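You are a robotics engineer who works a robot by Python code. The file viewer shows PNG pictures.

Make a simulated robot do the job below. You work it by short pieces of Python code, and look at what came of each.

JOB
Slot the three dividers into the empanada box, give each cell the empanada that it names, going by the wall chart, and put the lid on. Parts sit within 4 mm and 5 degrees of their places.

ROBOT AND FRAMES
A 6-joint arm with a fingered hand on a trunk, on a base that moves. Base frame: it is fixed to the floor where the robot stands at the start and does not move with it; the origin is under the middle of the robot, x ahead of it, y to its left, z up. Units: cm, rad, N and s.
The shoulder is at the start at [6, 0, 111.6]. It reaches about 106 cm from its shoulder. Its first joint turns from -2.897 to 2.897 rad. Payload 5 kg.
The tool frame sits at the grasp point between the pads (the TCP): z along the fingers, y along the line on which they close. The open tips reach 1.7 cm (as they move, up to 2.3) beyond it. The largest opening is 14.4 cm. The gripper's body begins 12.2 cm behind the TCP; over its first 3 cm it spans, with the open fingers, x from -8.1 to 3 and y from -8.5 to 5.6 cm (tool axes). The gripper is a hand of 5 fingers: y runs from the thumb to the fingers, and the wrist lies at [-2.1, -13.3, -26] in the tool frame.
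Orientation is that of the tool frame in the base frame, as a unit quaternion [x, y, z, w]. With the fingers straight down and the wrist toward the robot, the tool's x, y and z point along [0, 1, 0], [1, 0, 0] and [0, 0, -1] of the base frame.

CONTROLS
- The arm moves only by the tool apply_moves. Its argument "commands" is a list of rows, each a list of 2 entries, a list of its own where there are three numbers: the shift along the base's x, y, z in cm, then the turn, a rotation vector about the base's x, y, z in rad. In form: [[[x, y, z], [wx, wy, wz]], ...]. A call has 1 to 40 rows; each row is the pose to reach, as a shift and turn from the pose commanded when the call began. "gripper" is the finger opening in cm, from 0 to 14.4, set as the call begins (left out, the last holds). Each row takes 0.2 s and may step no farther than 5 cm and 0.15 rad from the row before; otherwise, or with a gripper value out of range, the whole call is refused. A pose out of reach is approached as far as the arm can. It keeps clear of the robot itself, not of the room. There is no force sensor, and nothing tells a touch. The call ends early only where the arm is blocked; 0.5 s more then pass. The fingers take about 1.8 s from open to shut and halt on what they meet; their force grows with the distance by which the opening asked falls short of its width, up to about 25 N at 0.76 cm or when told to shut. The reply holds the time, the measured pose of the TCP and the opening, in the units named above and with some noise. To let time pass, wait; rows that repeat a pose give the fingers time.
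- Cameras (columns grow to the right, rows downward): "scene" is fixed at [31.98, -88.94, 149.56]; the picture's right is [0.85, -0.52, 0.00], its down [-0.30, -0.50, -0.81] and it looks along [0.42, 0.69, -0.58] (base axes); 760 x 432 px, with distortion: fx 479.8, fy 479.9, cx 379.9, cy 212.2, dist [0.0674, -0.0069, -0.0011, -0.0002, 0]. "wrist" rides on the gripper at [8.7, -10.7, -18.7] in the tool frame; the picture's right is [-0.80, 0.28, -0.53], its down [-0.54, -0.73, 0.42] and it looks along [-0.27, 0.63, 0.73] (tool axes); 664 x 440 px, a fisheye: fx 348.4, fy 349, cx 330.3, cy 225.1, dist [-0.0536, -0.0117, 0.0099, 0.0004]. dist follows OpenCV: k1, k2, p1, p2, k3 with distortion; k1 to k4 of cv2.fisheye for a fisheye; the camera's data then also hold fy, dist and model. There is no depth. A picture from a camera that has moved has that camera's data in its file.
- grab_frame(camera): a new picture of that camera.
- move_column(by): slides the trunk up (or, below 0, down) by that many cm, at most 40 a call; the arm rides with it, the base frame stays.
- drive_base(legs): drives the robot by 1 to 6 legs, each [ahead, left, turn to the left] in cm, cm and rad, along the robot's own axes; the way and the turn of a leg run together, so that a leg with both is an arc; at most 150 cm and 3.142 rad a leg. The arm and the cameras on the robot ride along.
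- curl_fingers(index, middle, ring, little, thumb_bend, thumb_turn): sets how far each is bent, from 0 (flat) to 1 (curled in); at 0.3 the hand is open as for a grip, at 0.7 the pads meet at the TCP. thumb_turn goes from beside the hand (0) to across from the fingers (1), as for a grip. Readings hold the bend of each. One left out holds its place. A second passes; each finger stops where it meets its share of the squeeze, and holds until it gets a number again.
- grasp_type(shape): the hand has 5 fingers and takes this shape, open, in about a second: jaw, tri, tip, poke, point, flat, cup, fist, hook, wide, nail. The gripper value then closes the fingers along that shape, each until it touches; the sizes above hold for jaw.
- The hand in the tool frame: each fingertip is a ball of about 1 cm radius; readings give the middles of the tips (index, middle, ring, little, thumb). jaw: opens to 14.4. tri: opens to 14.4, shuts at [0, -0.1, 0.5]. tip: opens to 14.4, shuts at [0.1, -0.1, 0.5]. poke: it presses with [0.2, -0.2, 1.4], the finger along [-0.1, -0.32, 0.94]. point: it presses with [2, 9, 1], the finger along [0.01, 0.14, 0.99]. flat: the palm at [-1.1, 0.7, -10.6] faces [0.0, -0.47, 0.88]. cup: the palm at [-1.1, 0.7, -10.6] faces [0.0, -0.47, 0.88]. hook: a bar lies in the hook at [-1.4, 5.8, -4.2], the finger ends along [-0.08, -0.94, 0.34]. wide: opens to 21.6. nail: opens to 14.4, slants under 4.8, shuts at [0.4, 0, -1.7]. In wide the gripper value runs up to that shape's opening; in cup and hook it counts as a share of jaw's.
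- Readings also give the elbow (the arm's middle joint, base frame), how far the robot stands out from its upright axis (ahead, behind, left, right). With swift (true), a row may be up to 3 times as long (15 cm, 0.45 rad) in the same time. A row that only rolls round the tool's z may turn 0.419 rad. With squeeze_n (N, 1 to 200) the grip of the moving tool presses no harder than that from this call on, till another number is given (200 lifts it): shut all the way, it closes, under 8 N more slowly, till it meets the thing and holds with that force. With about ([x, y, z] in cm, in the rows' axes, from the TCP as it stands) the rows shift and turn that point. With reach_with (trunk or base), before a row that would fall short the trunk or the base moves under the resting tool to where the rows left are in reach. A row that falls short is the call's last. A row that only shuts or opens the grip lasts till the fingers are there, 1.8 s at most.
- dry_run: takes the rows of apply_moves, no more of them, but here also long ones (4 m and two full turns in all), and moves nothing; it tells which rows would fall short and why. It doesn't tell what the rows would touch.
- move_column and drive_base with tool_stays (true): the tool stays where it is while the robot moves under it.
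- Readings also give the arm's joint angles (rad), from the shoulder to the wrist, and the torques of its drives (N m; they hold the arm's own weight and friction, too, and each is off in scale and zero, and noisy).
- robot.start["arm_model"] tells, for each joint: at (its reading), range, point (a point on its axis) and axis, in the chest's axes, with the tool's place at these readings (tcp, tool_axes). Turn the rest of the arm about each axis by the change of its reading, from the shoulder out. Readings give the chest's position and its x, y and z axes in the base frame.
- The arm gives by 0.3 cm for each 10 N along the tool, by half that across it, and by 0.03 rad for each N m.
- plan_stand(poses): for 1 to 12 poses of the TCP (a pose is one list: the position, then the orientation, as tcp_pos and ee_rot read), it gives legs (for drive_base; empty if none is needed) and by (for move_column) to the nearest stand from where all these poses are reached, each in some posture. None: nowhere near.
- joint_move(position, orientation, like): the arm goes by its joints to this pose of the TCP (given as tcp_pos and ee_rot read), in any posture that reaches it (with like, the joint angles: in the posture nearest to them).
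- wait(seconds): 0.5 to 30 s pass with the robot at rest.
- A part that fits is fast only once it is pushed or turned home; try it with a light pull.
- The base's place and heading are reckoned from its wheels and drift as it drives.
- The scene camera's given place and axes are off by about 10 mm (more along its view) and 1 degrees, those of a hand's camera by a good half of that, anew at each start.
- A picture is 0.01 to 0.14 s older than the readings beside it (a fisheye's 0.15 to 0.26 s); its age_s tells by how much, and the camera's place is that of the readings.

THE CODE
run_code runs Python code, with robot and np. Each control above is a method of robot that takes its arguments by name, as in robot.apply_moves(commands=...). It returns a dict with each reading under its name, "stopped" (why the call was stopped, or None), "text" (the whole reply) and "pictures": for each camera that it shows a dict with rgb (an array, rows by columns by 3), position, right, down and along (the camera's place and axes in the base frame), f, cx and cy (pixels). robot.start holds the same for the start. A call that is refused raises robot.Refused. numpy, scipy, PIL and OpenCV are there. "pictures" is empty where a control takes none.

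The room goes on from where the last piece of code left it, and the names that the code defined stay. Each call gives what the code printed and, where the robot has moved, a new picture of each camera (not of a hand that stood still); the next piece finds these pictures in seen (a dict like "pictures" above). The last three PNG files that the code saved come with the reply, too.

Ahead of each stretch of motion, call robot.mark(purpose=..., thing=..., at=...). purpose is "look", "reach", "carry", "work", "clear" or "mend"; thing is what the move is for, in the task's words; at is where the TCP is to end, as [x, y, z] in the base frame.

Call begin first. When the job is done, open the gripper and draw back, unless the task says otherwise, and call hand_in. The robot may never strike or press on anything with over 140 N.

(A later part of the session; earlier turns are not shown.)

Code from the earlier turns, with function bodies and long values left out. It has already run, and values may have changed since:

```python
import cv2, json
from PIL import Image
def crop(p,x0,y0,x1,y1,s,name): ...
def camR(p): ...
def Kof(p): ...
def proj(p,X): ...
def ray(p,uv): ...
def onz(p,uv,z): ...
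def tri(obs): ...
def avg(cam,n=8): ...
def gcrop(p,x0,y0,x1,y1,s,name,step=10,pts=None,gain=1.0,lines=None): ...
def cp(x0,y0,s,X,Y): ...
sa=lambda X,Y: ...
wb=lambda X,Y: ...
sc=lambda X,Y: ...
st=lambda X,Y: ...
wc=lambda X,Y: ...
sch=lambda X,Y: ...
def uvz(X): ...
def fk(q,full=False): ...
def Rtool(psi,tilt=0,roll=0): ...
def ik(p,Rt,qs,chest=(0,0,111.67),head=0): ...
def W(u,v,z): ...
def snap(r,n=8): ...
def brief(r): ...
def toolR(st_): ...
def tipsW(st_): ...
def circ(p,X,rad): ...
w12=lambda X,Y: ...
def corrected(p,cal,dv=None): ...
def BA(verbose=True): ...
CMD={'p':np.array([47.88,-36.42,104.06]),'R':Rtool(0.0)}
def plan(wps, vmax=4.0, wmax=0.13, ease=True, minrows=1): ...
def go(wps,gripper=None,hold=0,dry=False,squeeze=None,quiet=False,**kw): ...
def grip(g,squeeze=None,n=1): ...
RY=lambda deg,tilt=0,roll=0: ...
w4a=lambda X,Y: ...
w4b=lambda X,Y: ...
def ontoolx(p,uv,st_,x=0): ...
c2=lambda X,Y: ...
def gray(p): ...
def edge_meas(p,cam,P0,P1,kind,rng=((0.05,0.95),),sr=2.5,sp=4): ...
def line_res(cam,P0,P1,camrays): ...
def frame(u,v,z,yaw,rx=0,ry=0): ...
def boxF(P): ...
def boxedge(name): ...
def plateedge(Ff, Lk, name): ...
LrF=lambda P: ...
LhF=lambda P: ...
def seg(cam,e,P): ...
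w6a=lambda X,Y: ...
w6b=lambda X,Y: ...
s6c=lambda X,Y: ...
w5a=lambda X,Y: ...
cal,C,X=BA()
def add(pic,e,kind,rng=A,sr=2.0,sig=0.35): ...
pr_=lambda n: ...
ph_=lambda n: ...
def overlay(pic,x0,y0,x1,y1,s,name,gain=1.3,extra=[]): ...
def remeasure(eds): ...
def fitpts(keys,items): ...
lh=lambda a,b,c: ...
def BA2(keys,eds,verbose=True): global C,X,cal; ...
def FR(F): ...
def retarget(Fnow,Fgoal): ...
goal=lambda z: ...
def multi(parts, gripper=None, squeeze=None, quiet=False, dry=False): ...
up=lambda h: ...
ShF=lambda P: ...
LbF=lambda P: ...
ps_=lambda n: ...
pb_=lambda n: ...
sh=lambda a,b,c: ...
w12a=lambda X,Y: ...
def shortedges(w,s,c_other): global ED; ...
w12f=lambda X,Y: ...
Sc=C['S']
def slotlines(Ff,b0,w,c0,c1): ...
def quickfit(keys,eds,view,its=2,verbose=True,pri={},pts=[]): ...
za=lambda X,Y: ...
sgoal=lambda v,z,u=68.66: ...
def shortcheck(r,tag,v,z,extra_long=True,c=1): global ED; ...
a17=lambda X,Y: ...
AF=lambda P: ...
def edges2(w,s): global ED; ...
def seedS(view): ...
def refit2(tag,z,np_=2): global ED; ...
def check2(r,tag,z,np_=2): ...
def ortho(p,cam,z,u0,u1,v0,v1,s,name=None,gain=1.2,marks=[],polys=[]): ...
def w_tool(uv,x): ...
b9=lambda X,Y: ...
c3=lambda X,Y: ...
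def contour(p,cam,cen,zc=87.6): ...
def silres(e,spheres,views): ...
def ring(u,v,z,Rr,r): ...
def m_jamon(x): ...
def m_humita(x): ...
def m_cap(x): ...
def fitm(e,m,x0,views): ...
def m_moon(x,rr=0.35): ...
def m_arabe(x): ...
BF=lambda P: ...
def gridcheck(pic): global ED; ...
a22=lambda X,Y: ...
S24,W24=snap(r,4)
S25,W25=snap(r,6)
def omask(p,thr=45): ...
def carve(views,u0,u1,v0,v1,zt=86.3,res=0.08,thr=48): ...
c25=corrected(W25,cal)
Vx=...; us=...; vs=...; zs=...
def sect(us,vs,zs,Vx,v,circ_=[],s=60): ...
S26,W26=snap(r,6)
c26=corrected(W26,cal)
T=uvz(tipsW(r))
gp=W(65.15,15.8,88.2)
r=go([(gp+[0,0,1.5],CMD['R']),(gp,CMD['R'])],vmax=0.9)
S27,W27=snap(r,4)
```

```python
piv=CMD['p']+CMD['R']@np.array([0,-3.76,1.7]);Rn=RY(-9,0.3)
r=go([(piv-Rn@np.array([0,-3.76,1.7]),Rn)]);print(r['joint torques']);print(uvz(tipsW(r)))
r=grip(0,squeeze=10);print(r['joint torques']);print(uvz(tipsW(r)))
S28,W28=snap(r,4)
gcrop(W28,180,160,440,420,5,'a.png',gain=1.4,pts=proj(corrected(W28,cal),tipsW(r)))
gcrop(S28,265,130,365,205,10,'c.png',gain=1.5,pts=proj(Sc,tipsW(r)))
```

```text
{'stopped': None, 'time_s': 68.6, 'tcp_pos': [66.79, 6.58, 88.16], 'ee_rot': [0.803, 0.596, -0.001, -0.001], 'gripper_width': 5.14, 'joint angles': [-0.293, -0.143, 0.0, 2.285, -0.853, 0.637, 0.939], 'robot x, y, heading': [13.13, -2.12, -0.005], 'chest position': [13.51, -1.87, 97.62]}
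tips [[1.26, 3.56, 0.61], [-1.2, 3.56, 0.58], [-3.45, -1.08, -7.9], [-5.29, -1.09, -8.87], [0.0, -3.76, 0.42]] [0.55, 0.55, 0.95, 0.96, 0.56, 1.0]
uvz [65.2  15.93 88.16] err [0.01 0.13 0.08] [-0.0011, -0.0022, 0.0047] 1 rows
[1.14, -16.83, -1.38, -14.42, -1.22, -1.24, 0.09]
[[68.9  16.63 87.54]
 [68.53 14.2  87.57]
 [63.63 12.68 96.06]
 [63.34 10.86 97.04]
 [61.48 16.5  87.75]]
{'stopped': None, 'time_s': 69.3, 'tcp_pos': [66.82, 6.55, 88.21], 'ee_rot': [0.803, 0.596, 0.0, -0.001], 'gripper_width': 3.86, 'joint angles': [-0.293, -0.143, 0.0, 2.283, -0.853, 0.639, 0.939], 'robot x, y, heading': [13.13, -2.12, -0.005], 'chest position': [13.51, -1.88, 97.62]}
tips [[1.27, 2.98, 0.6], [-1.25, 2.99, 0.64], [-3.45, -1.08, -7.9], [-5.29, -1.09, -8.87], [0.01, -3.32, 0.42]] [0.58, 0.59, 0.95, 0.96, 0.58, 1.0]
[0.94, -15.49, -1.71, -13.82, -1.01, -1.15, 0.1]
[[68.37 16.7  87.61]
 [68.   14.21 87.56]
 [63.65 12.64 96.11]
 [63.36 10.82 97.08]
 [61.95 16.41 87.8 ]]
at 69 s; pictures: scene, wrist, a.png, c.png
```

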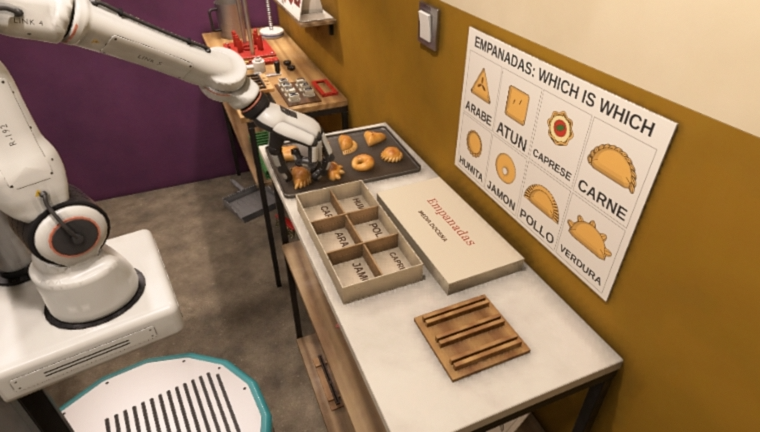

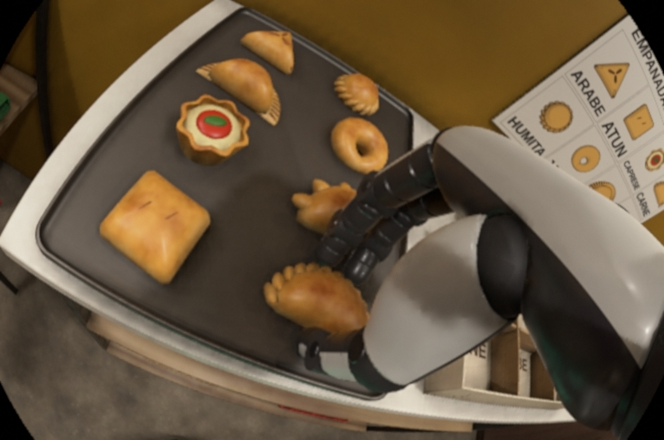

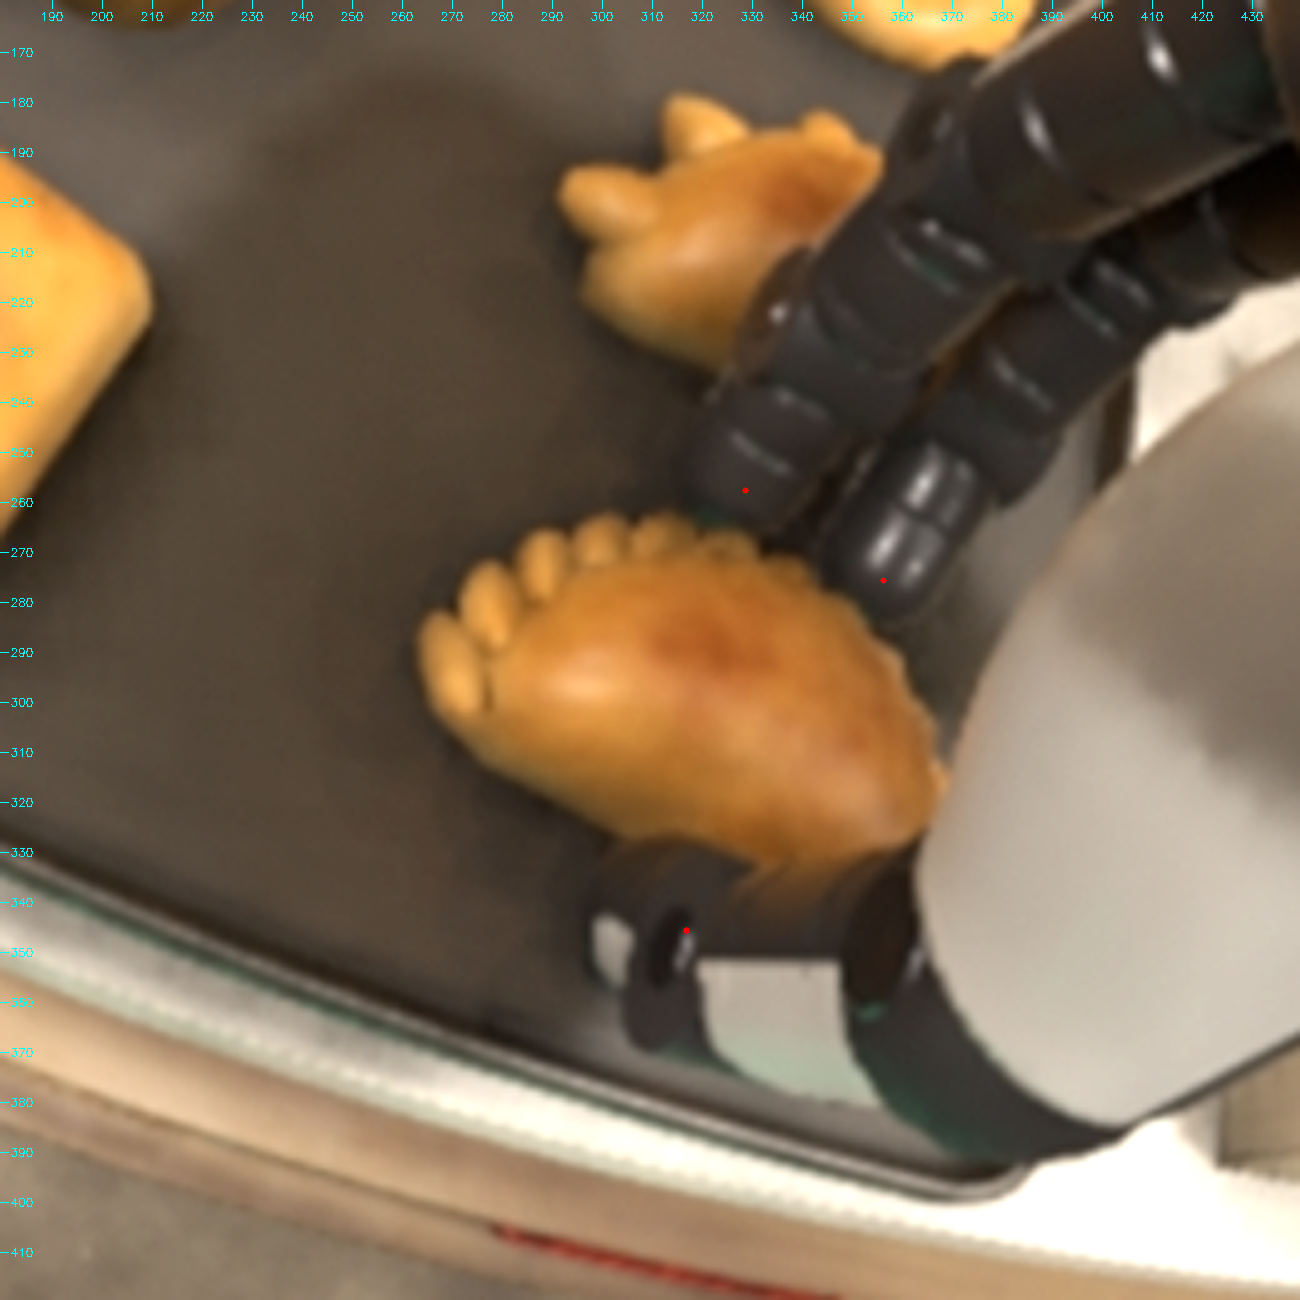

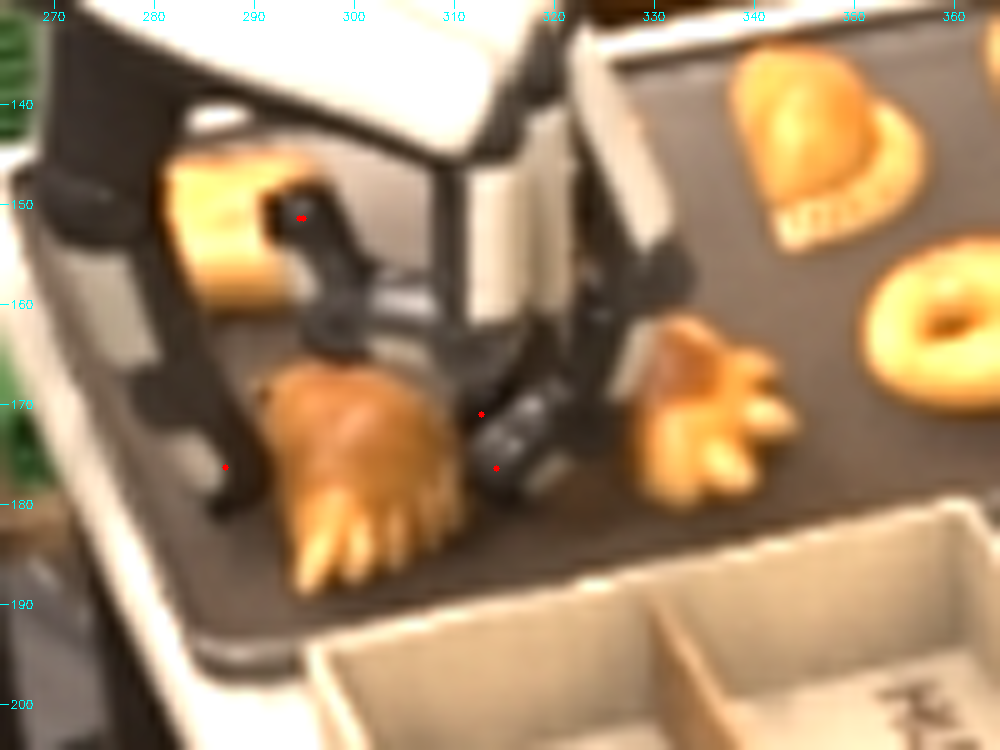

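```python
robot.mark(purpose='carry',thing='carne empanada',at=W(64.8,-0.4,91.3).round(1).tolist())
r=go([up(1.5)],vmax=0.4,ease=False)
S29,W29=snap(r,4)
gcrop(W29,180,160,440,420,5,'a.png',gain=1.4,pts=proj(corrected(W29,cal),tipsW(r)))
gcrop(S29,265,130,365,205,10,'c.png',gain=1.5,pts=proj(Sc,tipsW(r)))
```

```text
{'stopped': None, 'time_s': 70.8, 'tcp_pos': [66.82, 6.52, 89.58], 'ee_rot': [0.803, 0.596, -0.001, 0.0], 'gripper_width': 3.57, 'joint angles': [-0.293, -0.162, 0.0, 2.265, -0.826, 0.675, 0.885], 'robot x, y, heading': [13.13, -2.12, -0.005], 'chest position': [13.51, -1.88, 97.62]}
tips [[1.23, 2.58, 0.58], [-1.21, 2.66, 0.5], [-3.68, -0.81, -9.19], [-5.2, -0.85, -9.96], [-0.04, -2.72, 0.41]] [0.61, 0.61, 1.0, 1.0, 0.6, 1.0]
uvz [65.23 15.87 89.58] err [ 0.04  0.07 -0.  ] [-0.0027, -0.0034, 0.0047] 4 rows
at 71 s; pictures: scene, wrist, a.png, c.png
```

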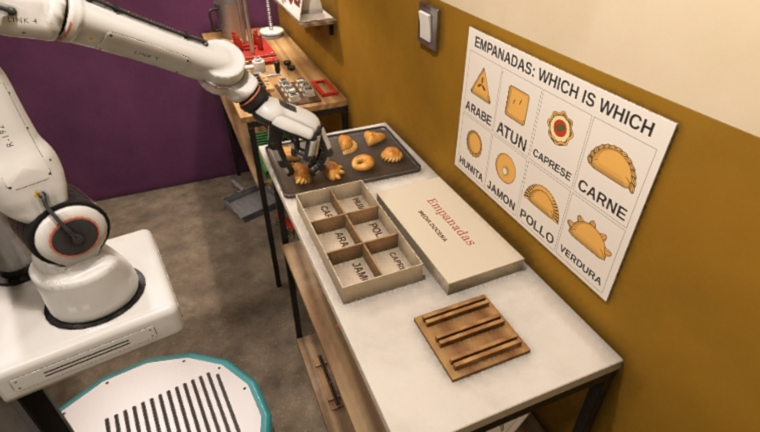

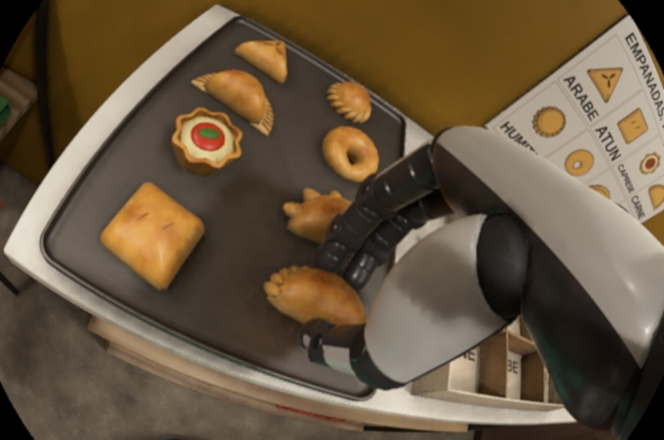

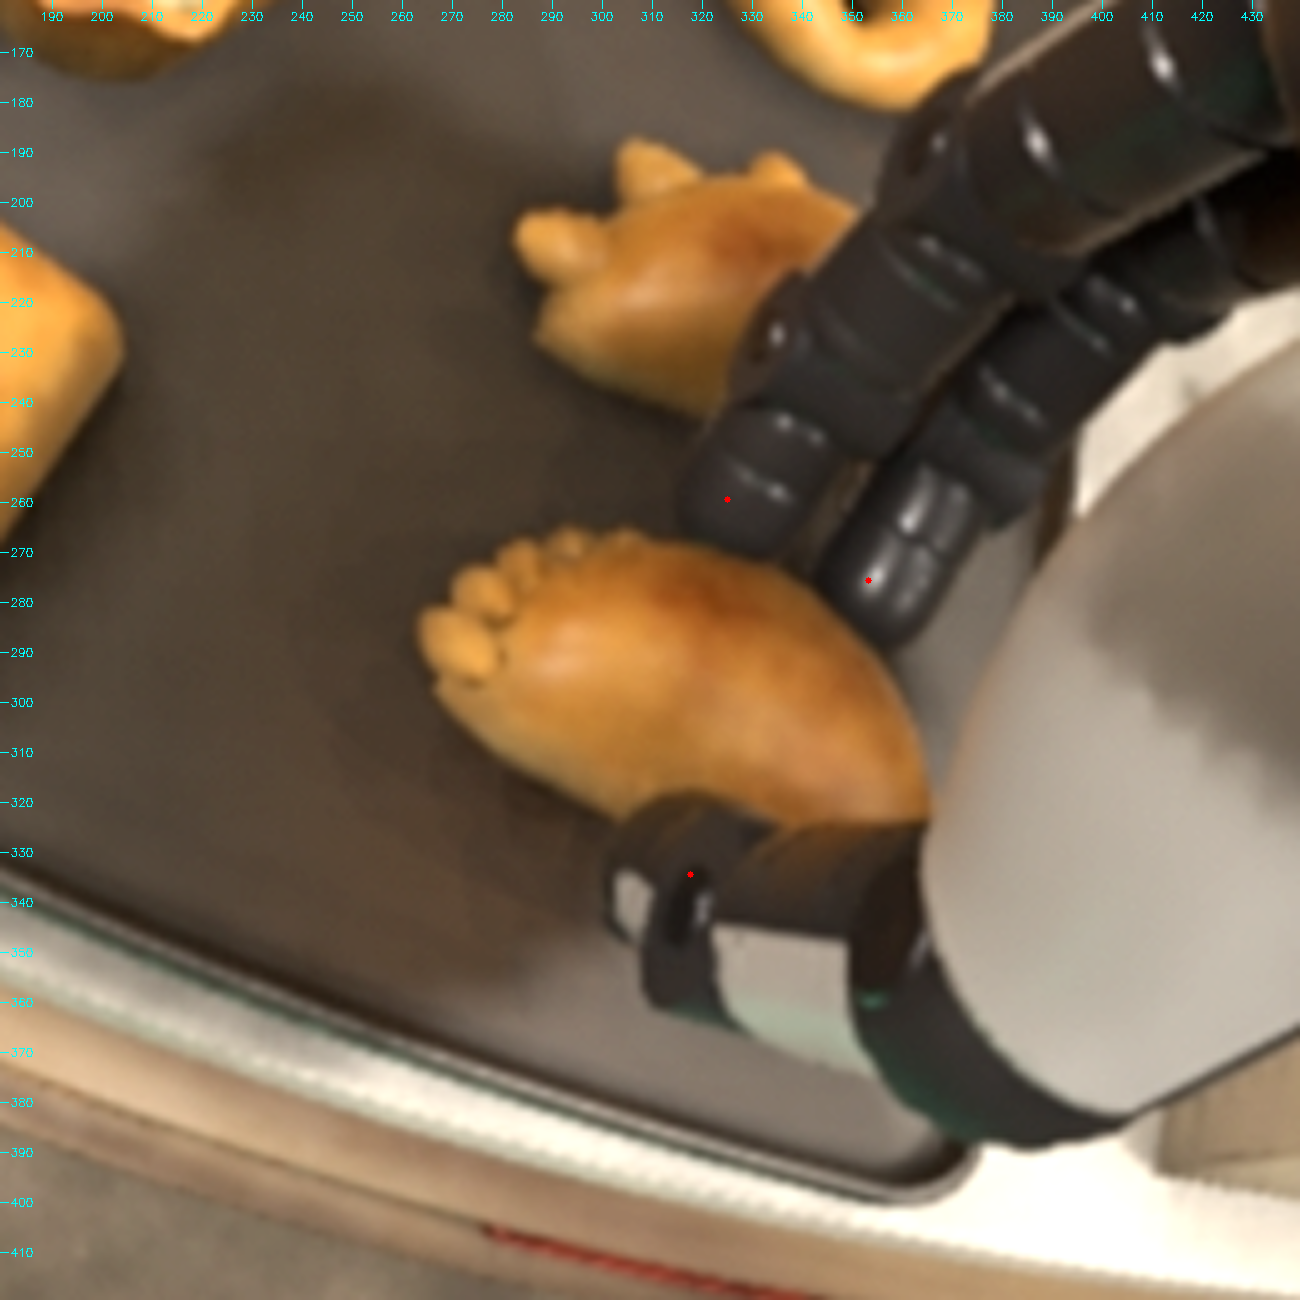

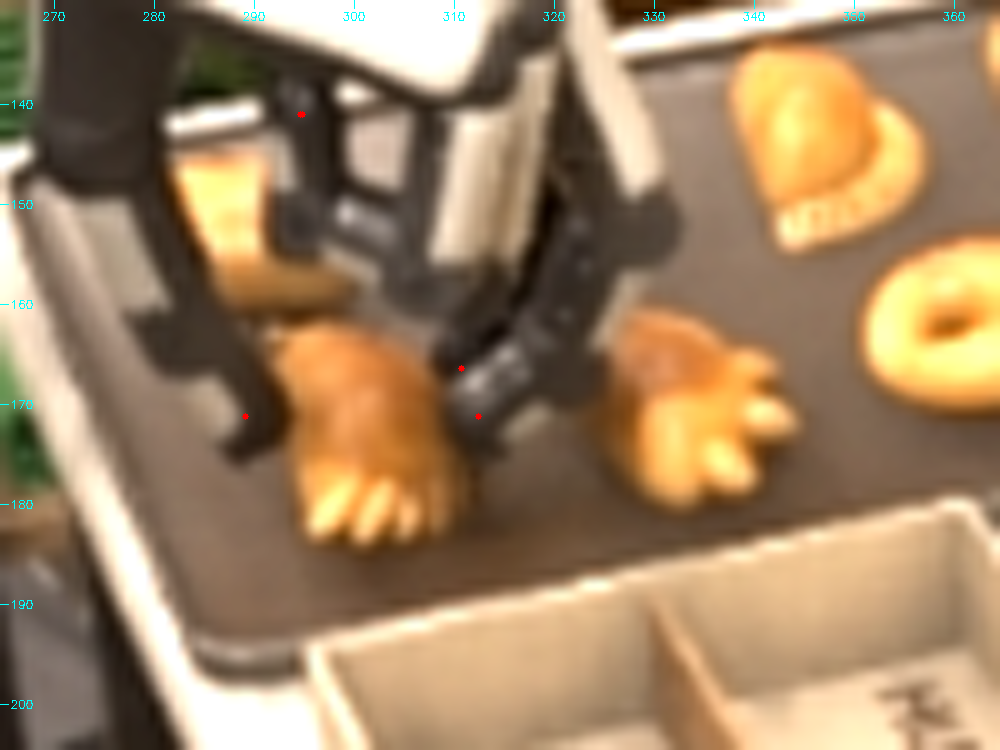

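```python
r=go([up(1.3)],vmax=0.4,ease=False)
S30,W30=snap(r,4)
gcrop(W30,180,160,440,420,5,'a.png',gain=1.4,pts=proj(corrected(W30,cal),tipsW(r)))
gcrop(S30,265,130,365,205,10,'c.png',gain=1.5,pts=proj(Sc,tipsW(r)))
```

```text
{'stopped': None, 'time_s': 72.1, 'tcp_pos': [66.79, 6.59, 91.02], 'ee_rot': [0.803, 0.596, -0.001, -0.001], 'gripper_width': 1.75, 'joint angles': [-0.291, -0.18, 0.0, 2.246, -0.799, 0.709, 0.833], 'robot x, y, heading': [13.13, -2.12, -0.005], 'chest position': [13.51, -1.87, 97.62]}
tips [[1.23, 1.92, 0.57], [-1.18, 1.89, 0.54], [-3.49, -1.01, -7.89], [-5.16, -1.11, -8.8], [0.02, -1.99, 0.43]] [0.64, 0.65, 0.95, 0.96, 0.65, 1.0]
uvz [65.2  15.94 91.02] err [0.01 0.14 0.14] [-0.0011, -0.0022, 0.0047] 4 rows
at 73 s; pictures: scene, wrist, a.png, c.png
```

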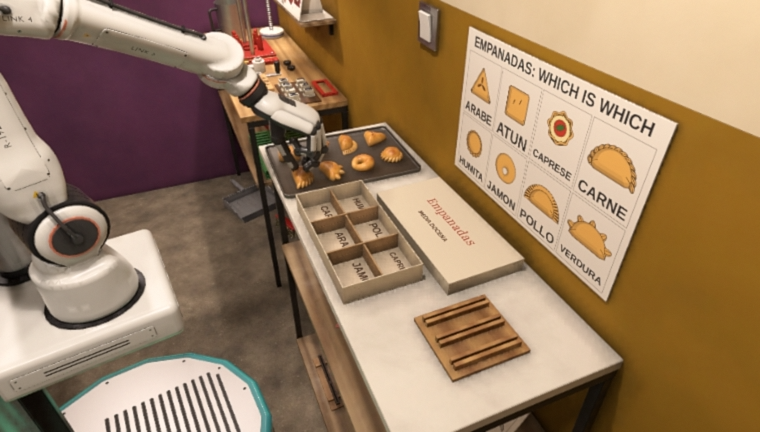

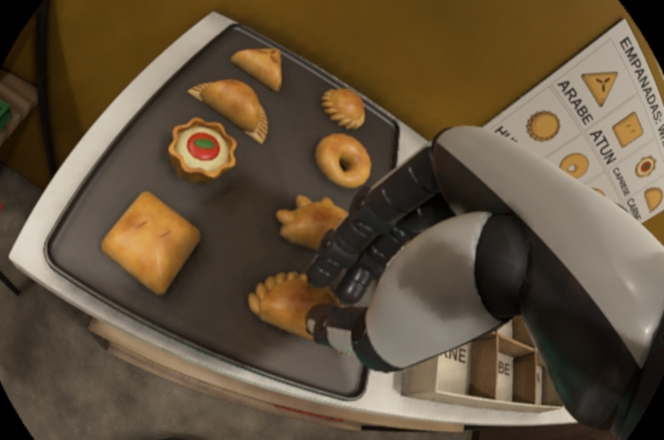

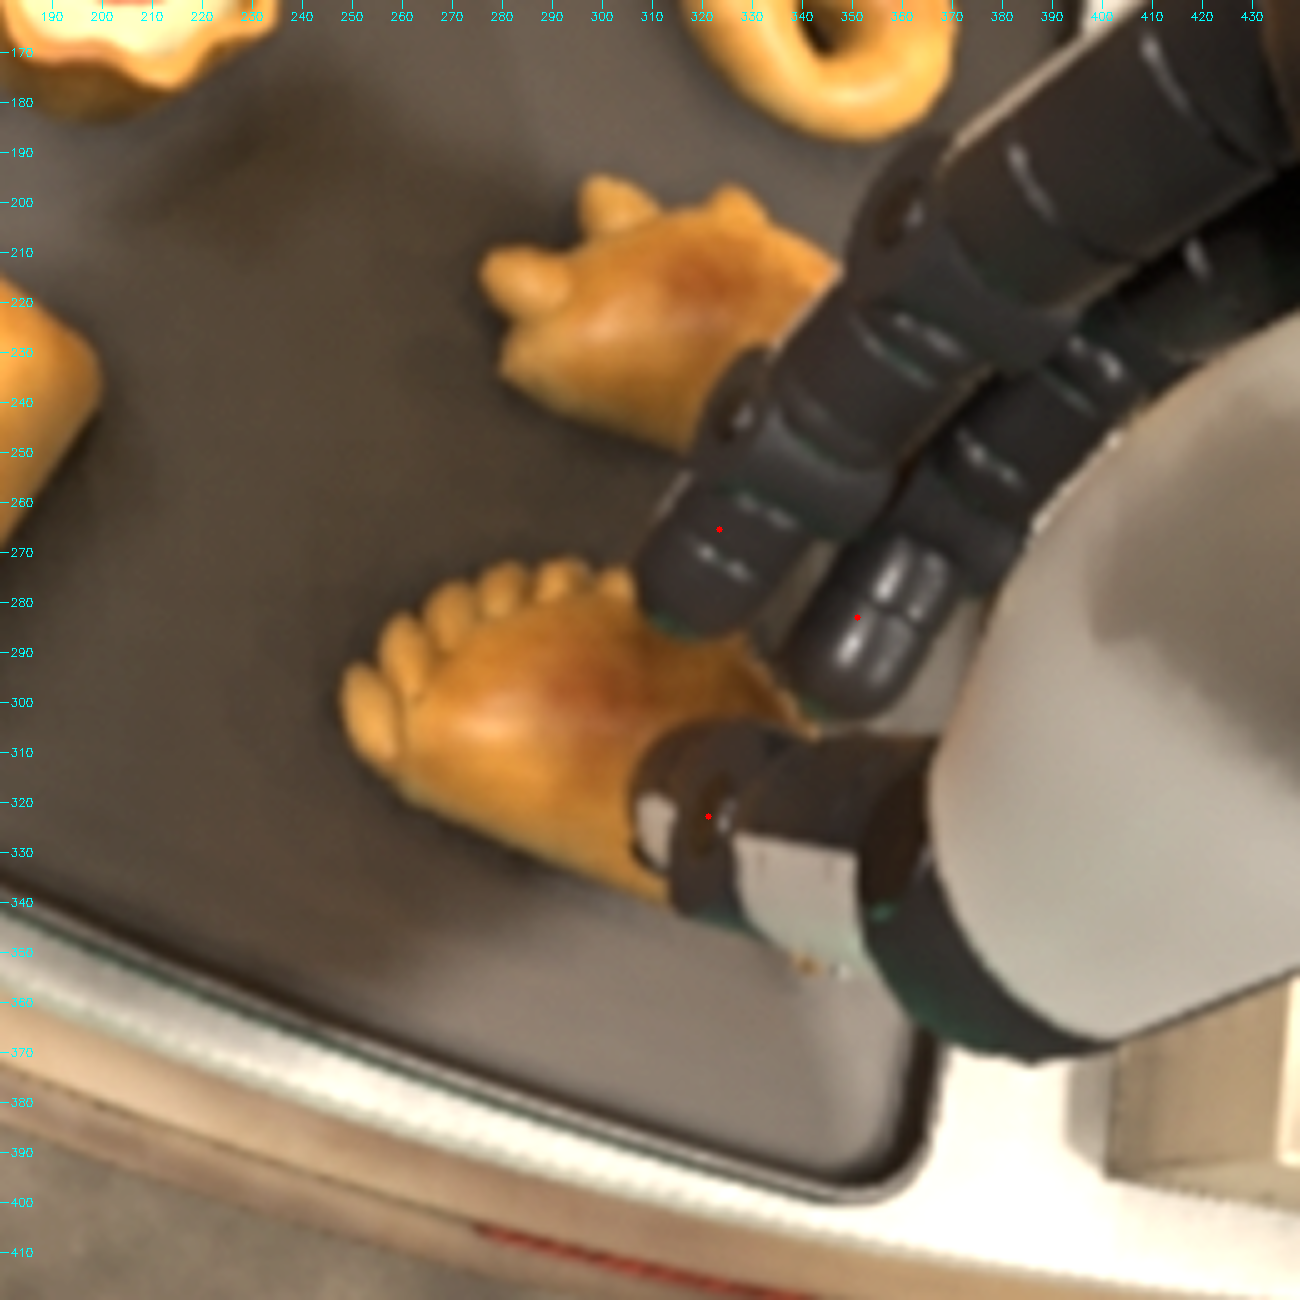

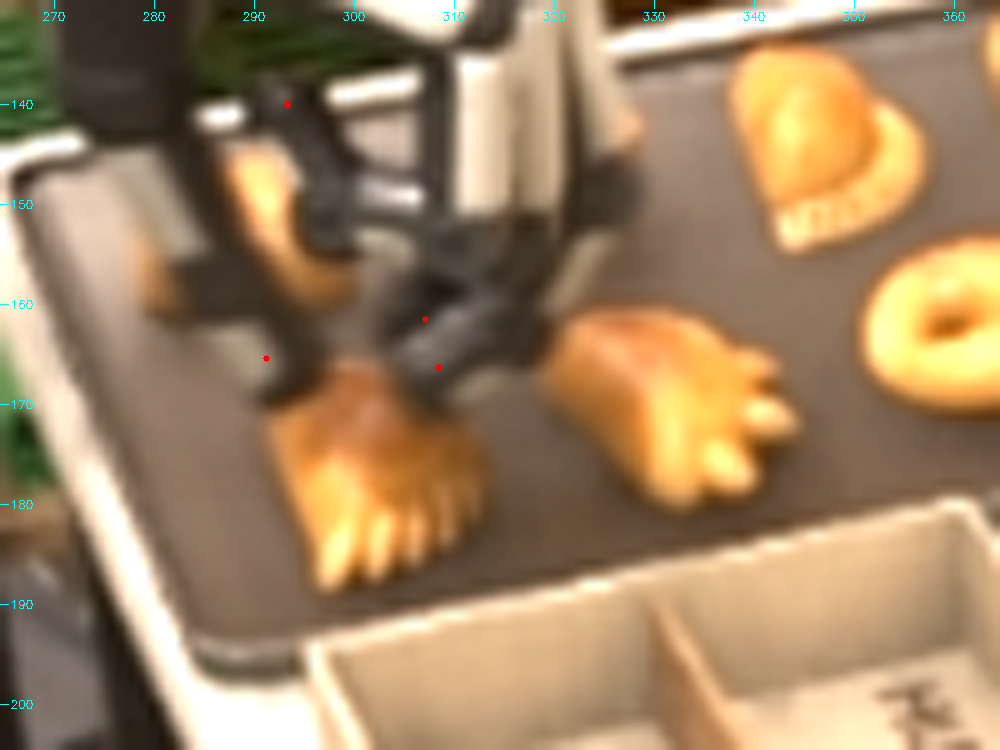

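```python
robot.mark(purpose='mend',thing='carne empanada',at=W(65.3,15.9,88.1).round(1).tolist())
c30=corrected(W30,cal)
ortho(W30,c30,87.0,58,73,9,24,50,'b.png');
r=grip(5.3)
S31,W31=snap(r,6);c31=corrected(W31,cal)
T=uvz(tipsW(r));print(T)
ortho(W31,c31,87.0,58,73,9,24,50,'c.png',marks=T[[0,1,4],:2]);
```

```text
{'stopped': None, 'time_s': 73.7, 'tcp_pos': [66.79, 6.59, 91.01], 'ee_rot': [0.803, 0.596, -0.002, -0.001], 'gripper_width': 5.25, 'joint angles': [-0.291, -0.18, 0.0, 2.246, -0.801, 0.709, 0.833], 'robot x, y, heading': [13.13, -2.12, -0.005], 'chest position': [13.51, -1.87, 97.62]}
tips [[1.17, 3.69, 0.47], [-1.16, 3.66, 0.5], [-3.49, -1.01, -7.89], [-5.16, -1.11, -8.8], [0.0, -3.83, 0.42]] [0.55, 0.55, 0.95, 0.96, 0.55, 1.0]
[[69.02 16.53 90.52]
 [68.63 14.23 90.5 ]
 [63.7  12.65 98.91]
 [63.35 11.02 99.82]
 [61.41 16.52 90.61]]
at 74 s; pictures: scene, wrist, b.png, c.png
```

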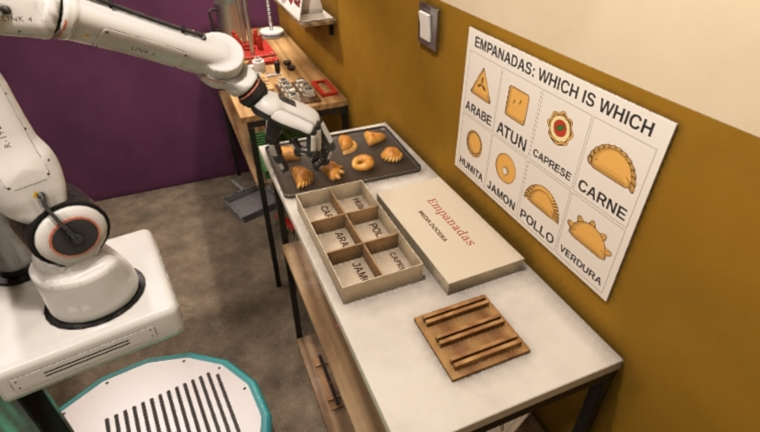

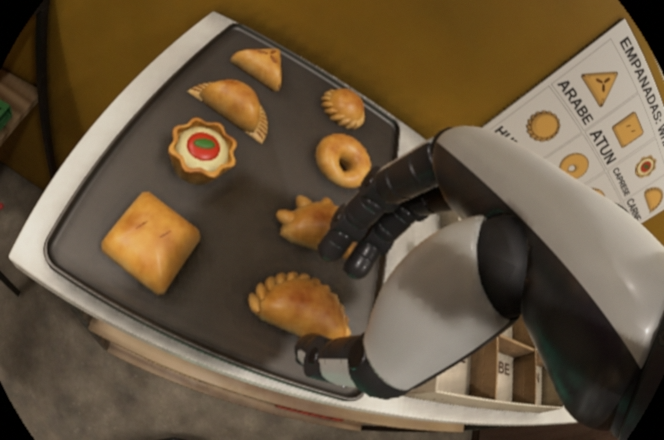

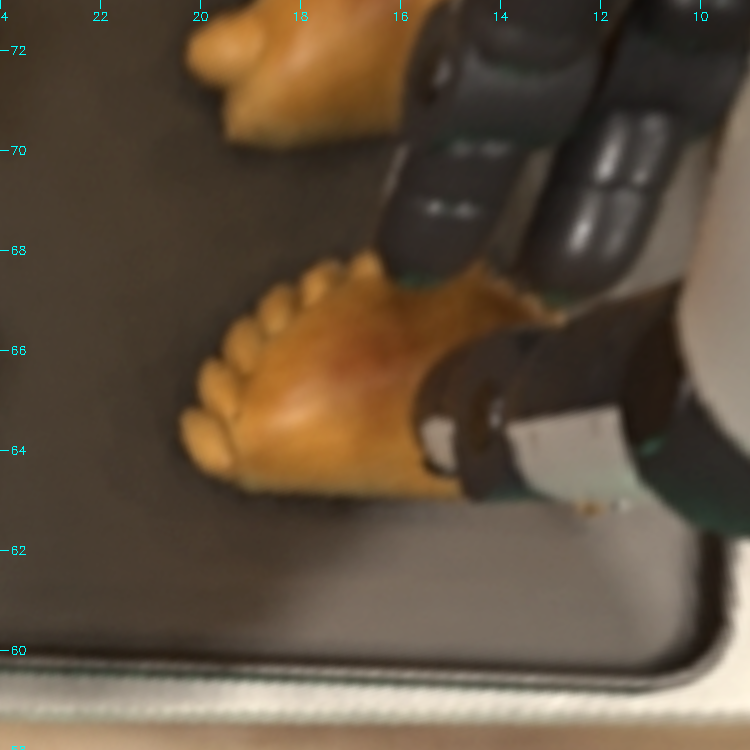

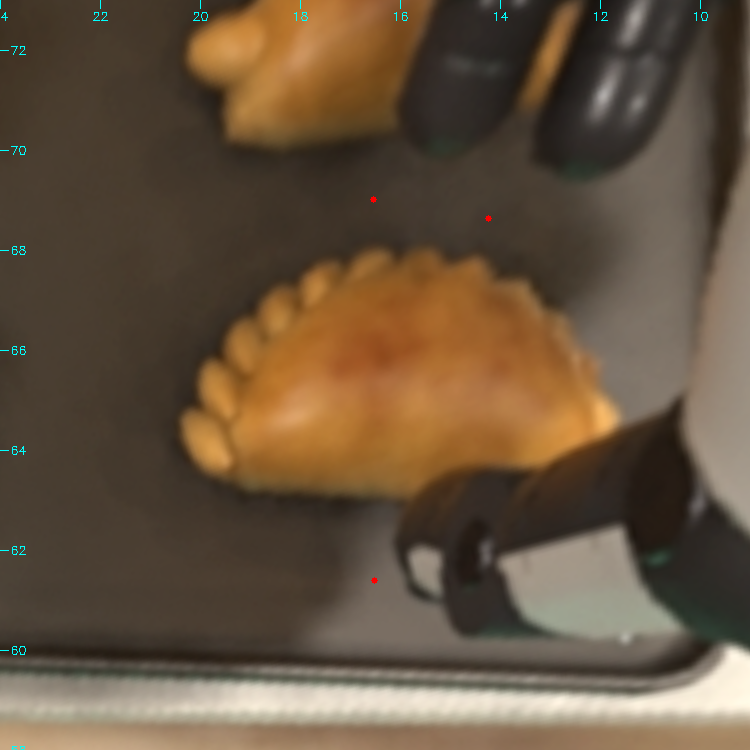

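```python
gp=W(65.2,15.75,88.05);Rg=RY(-5.5,1.3)
r=go([(gp+[0,0,1.5],Rg),(gp,Rg)],vmax=0.9,wmax=0.04)
print(r['joint torques']);print(uvz(tipsW(r)))
r=grip(0,squeeze=15);print(r['joint torques'])
for i in range(2):
    r=robot.wait(seconds=0.7);print(r['time_s'],r['gripper_width'],r['fingertips'],r['bend'],r['joint torques'],r['tcp_pos'])
S32,W32=snap(r,4)
gcrop(W32,180,160,440,420,5,'a.png',gain=1.4,pts=proj(corrected(W32,cal),tipsW(r)))
gcrop(S32,265,130,365,205,10,'c.png',gain=1.5,pts=proj(Sc,tipsW(r)))
```

```text
{'stopped': None, 'time_s': 75.1, 'tcp_pos': [66.65, 6.49, 88.12], 'ee_rot': [0.787, 0.616, -0.005, -0.007], 'gripper_width': 5.25, 'joint angles': [-0.269, -0.143, 0.0, 2.279, -0.764, 0.606, 0.813], 'robot x, y, heading': [13.12, -2.12, -0.005], 'chest position': [13.5, -1.88, 97.62]}
tips [[1.17, 3.69, 0.47], [-1.19, 3.57, 0.51], [-3.49, -1.01, -7.89], [-5.16, -1.11, -8.8], [0.0, -3.83, 0.42]] [0.55, 0.56, 0.95, 0.96, 0.55, 1.0]
uvz [65.07 15.82 88.12] err [-0.12  0.08  0.07] [-0.0006, -0.0055, -0.0052] 6 rows
[0.75, -14.65, -1.99, -14.52, -0.95, -1.58, 0.05]
[[68.85 16.61 87.59]
 [68.49 14.27 87.55]
 [63.85 12.43 96.02]
 [63.6  10.77 96.93]
 [61.25 16.2  87.77]]
{'stopped': None, 'time_s': 76.5, 'tcp_pos': [66.67, 6.5, 88.12], 'ee_rot': [0.787, 0.617, -0.005, -0.008], 'gripper_width': 3.3, 'joint angles': [-0.269, -0.143, 0.0, 2.279, -0.763, 0.604, 0.813], 'robot x, y, heading': [13.13, -2.12, -0.005], 'chest position': [13.5, -1.87, 97.62]}
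tips [[1.21, 2.95, 0.61], [-1.19, 1.81, 0.56], [-3.49, -1.01, -7.89], [-5.16, -1.11, -8.8], [-0.03, -2.98, 0.37]] [0.59, 0.65, 0.95, 0.96, 0.6, 1.0]
[0.96, -16.27, -1.57, -13.82, -0.73, -1.22, -0.06]
77.2 2.62 [[1.21, 2.95, 0.61], [-1.12, 1.01, 0.53], [-3.49, -1.01, -7.89], [-5.16, -1.11, -8.8], [-0.03, -2.98, 0.37]] [0.59, 0.7, 0.95, 0.96, 0.6, 1.0] [0.75, -14.96, -1.23, -14.51, -0.79, -1.09, -0.06] [66.67, 6.49, 88.13]
77.9 2.25 [[1.24, 2.78, 0.63], [-1.2, 0.89, 0.47], [-3.53, -0.97, -8.42], [-5.2, -1.07, -9.34], [-0.02, -2.61, 0.41]] [0.6, 0.7, 0.97, 0.99, 0.62, 1.0] [0.55, -14.53, -1.66, -14.07, -0.68, -1.18, -0.09] [66.67, 6.48, 88.16]
at 78 s; pictures: scene, wrist, a.png, c.png
```

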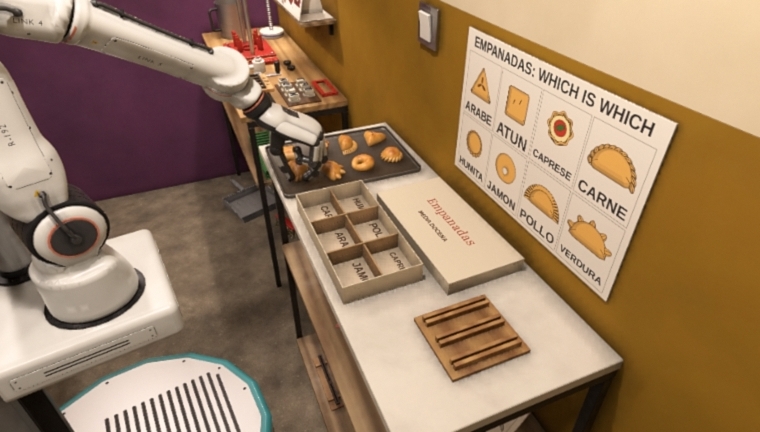

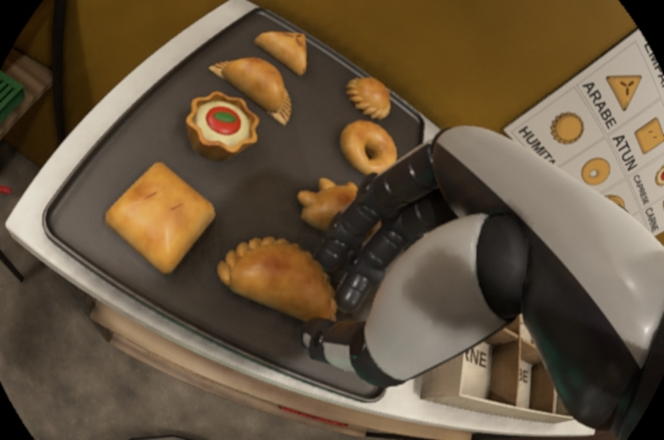

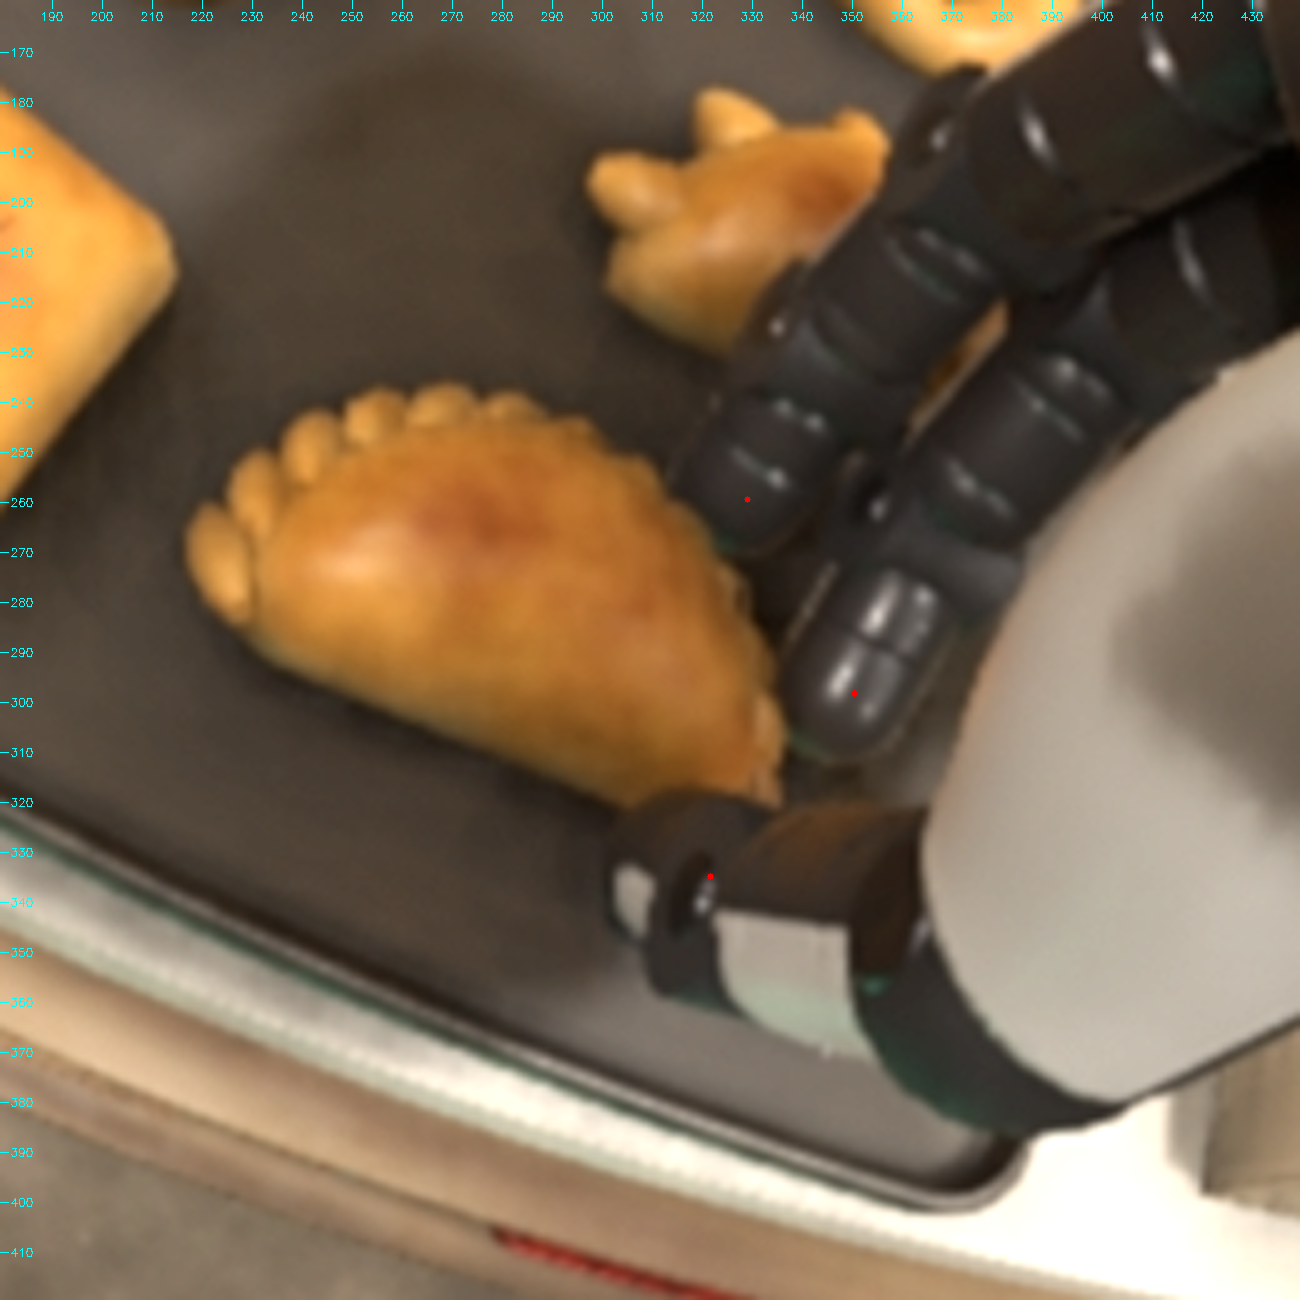

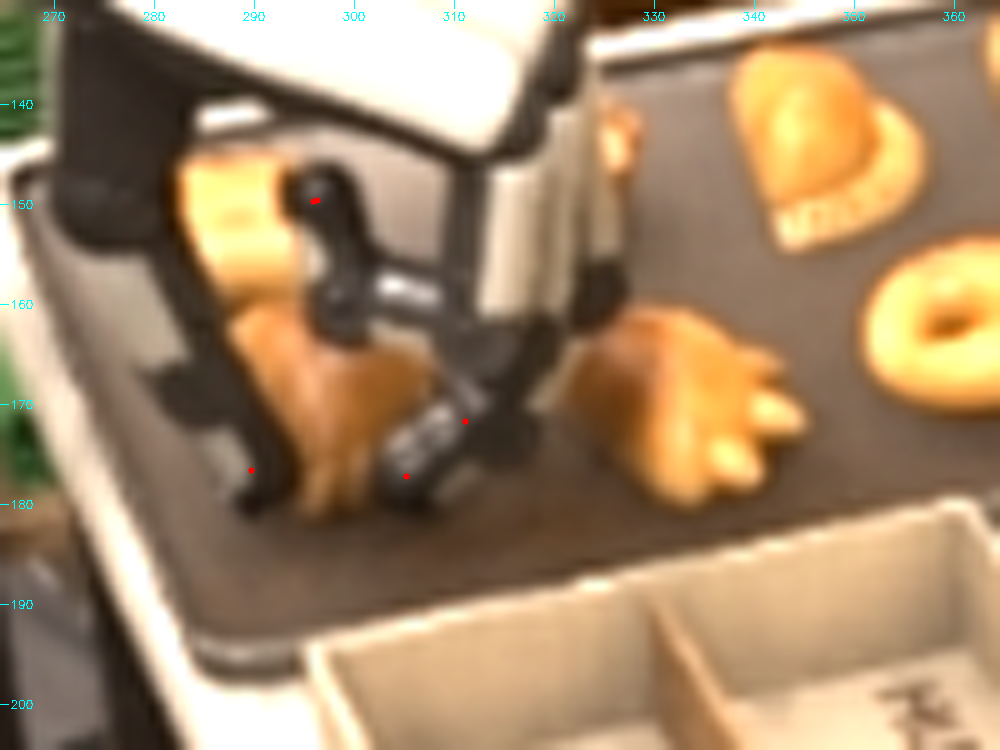

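```python
c32=corrected(W32,cal);T=uvz(tipsW(r));print(T)
ortho(W32,c32,87.0,58,75,9,27,45,'b.png',marks=T[[0,1,4],:2]);
for i in range(2):
    r=robot.wait(seconds=0.6);print(r['time_s'],r['gripper_width'],r['fingertips'],r['bend'],r['joint torques'],r['tcp_pos'])
S33,W33=snap(r,4);c33=corrected(W33,cal);T=uvz(tipsW(r))
ortho(W33,c33,87.0,58,75,9,27,45,'c.png',marks=T[[0,1,4],:2]);
```

```text
[[67.97 16.77 87.48]
 [65.85 14.53 87.67]
 [63.94 12.37 96.6 ]
 [63.7  10.72 97.52]
 [62.49 16.05 87.8 ]]
78.5 2.24 [[1.24, 2.78, 0.63], [-1.2, 0.89, 0.47], [-3.53, -0.97, -8.42], [-5.2, -1.07, -9.34], [-0.02, -2.61, 0.41]] [0.6, 0.7, 0.98, 0.99, 0.62, 1.0] [0.39, -14.32, -1.67, -13.65, -0.73, -1.28, 0.0] [66.68, 6.48, 88.16]
79.1 2.24 [[1.24, 2.78, 0.63], [-1.2, 0.89, 0.47], [-3.53, -0.97, -8.42], [-5.2, -1.07, -9.34], [-0.02, -2.61, 0.41]] [0.6, 0.7, 0.98, 0.99, 0.62, 1.0] [0.05, -14.99, -1.09, -13.84, -0.75, -1.25, 0.05] [66.68, 6.48, 88.16]
at 79 s; pictures: scene, wrist, b.png, c.png
```

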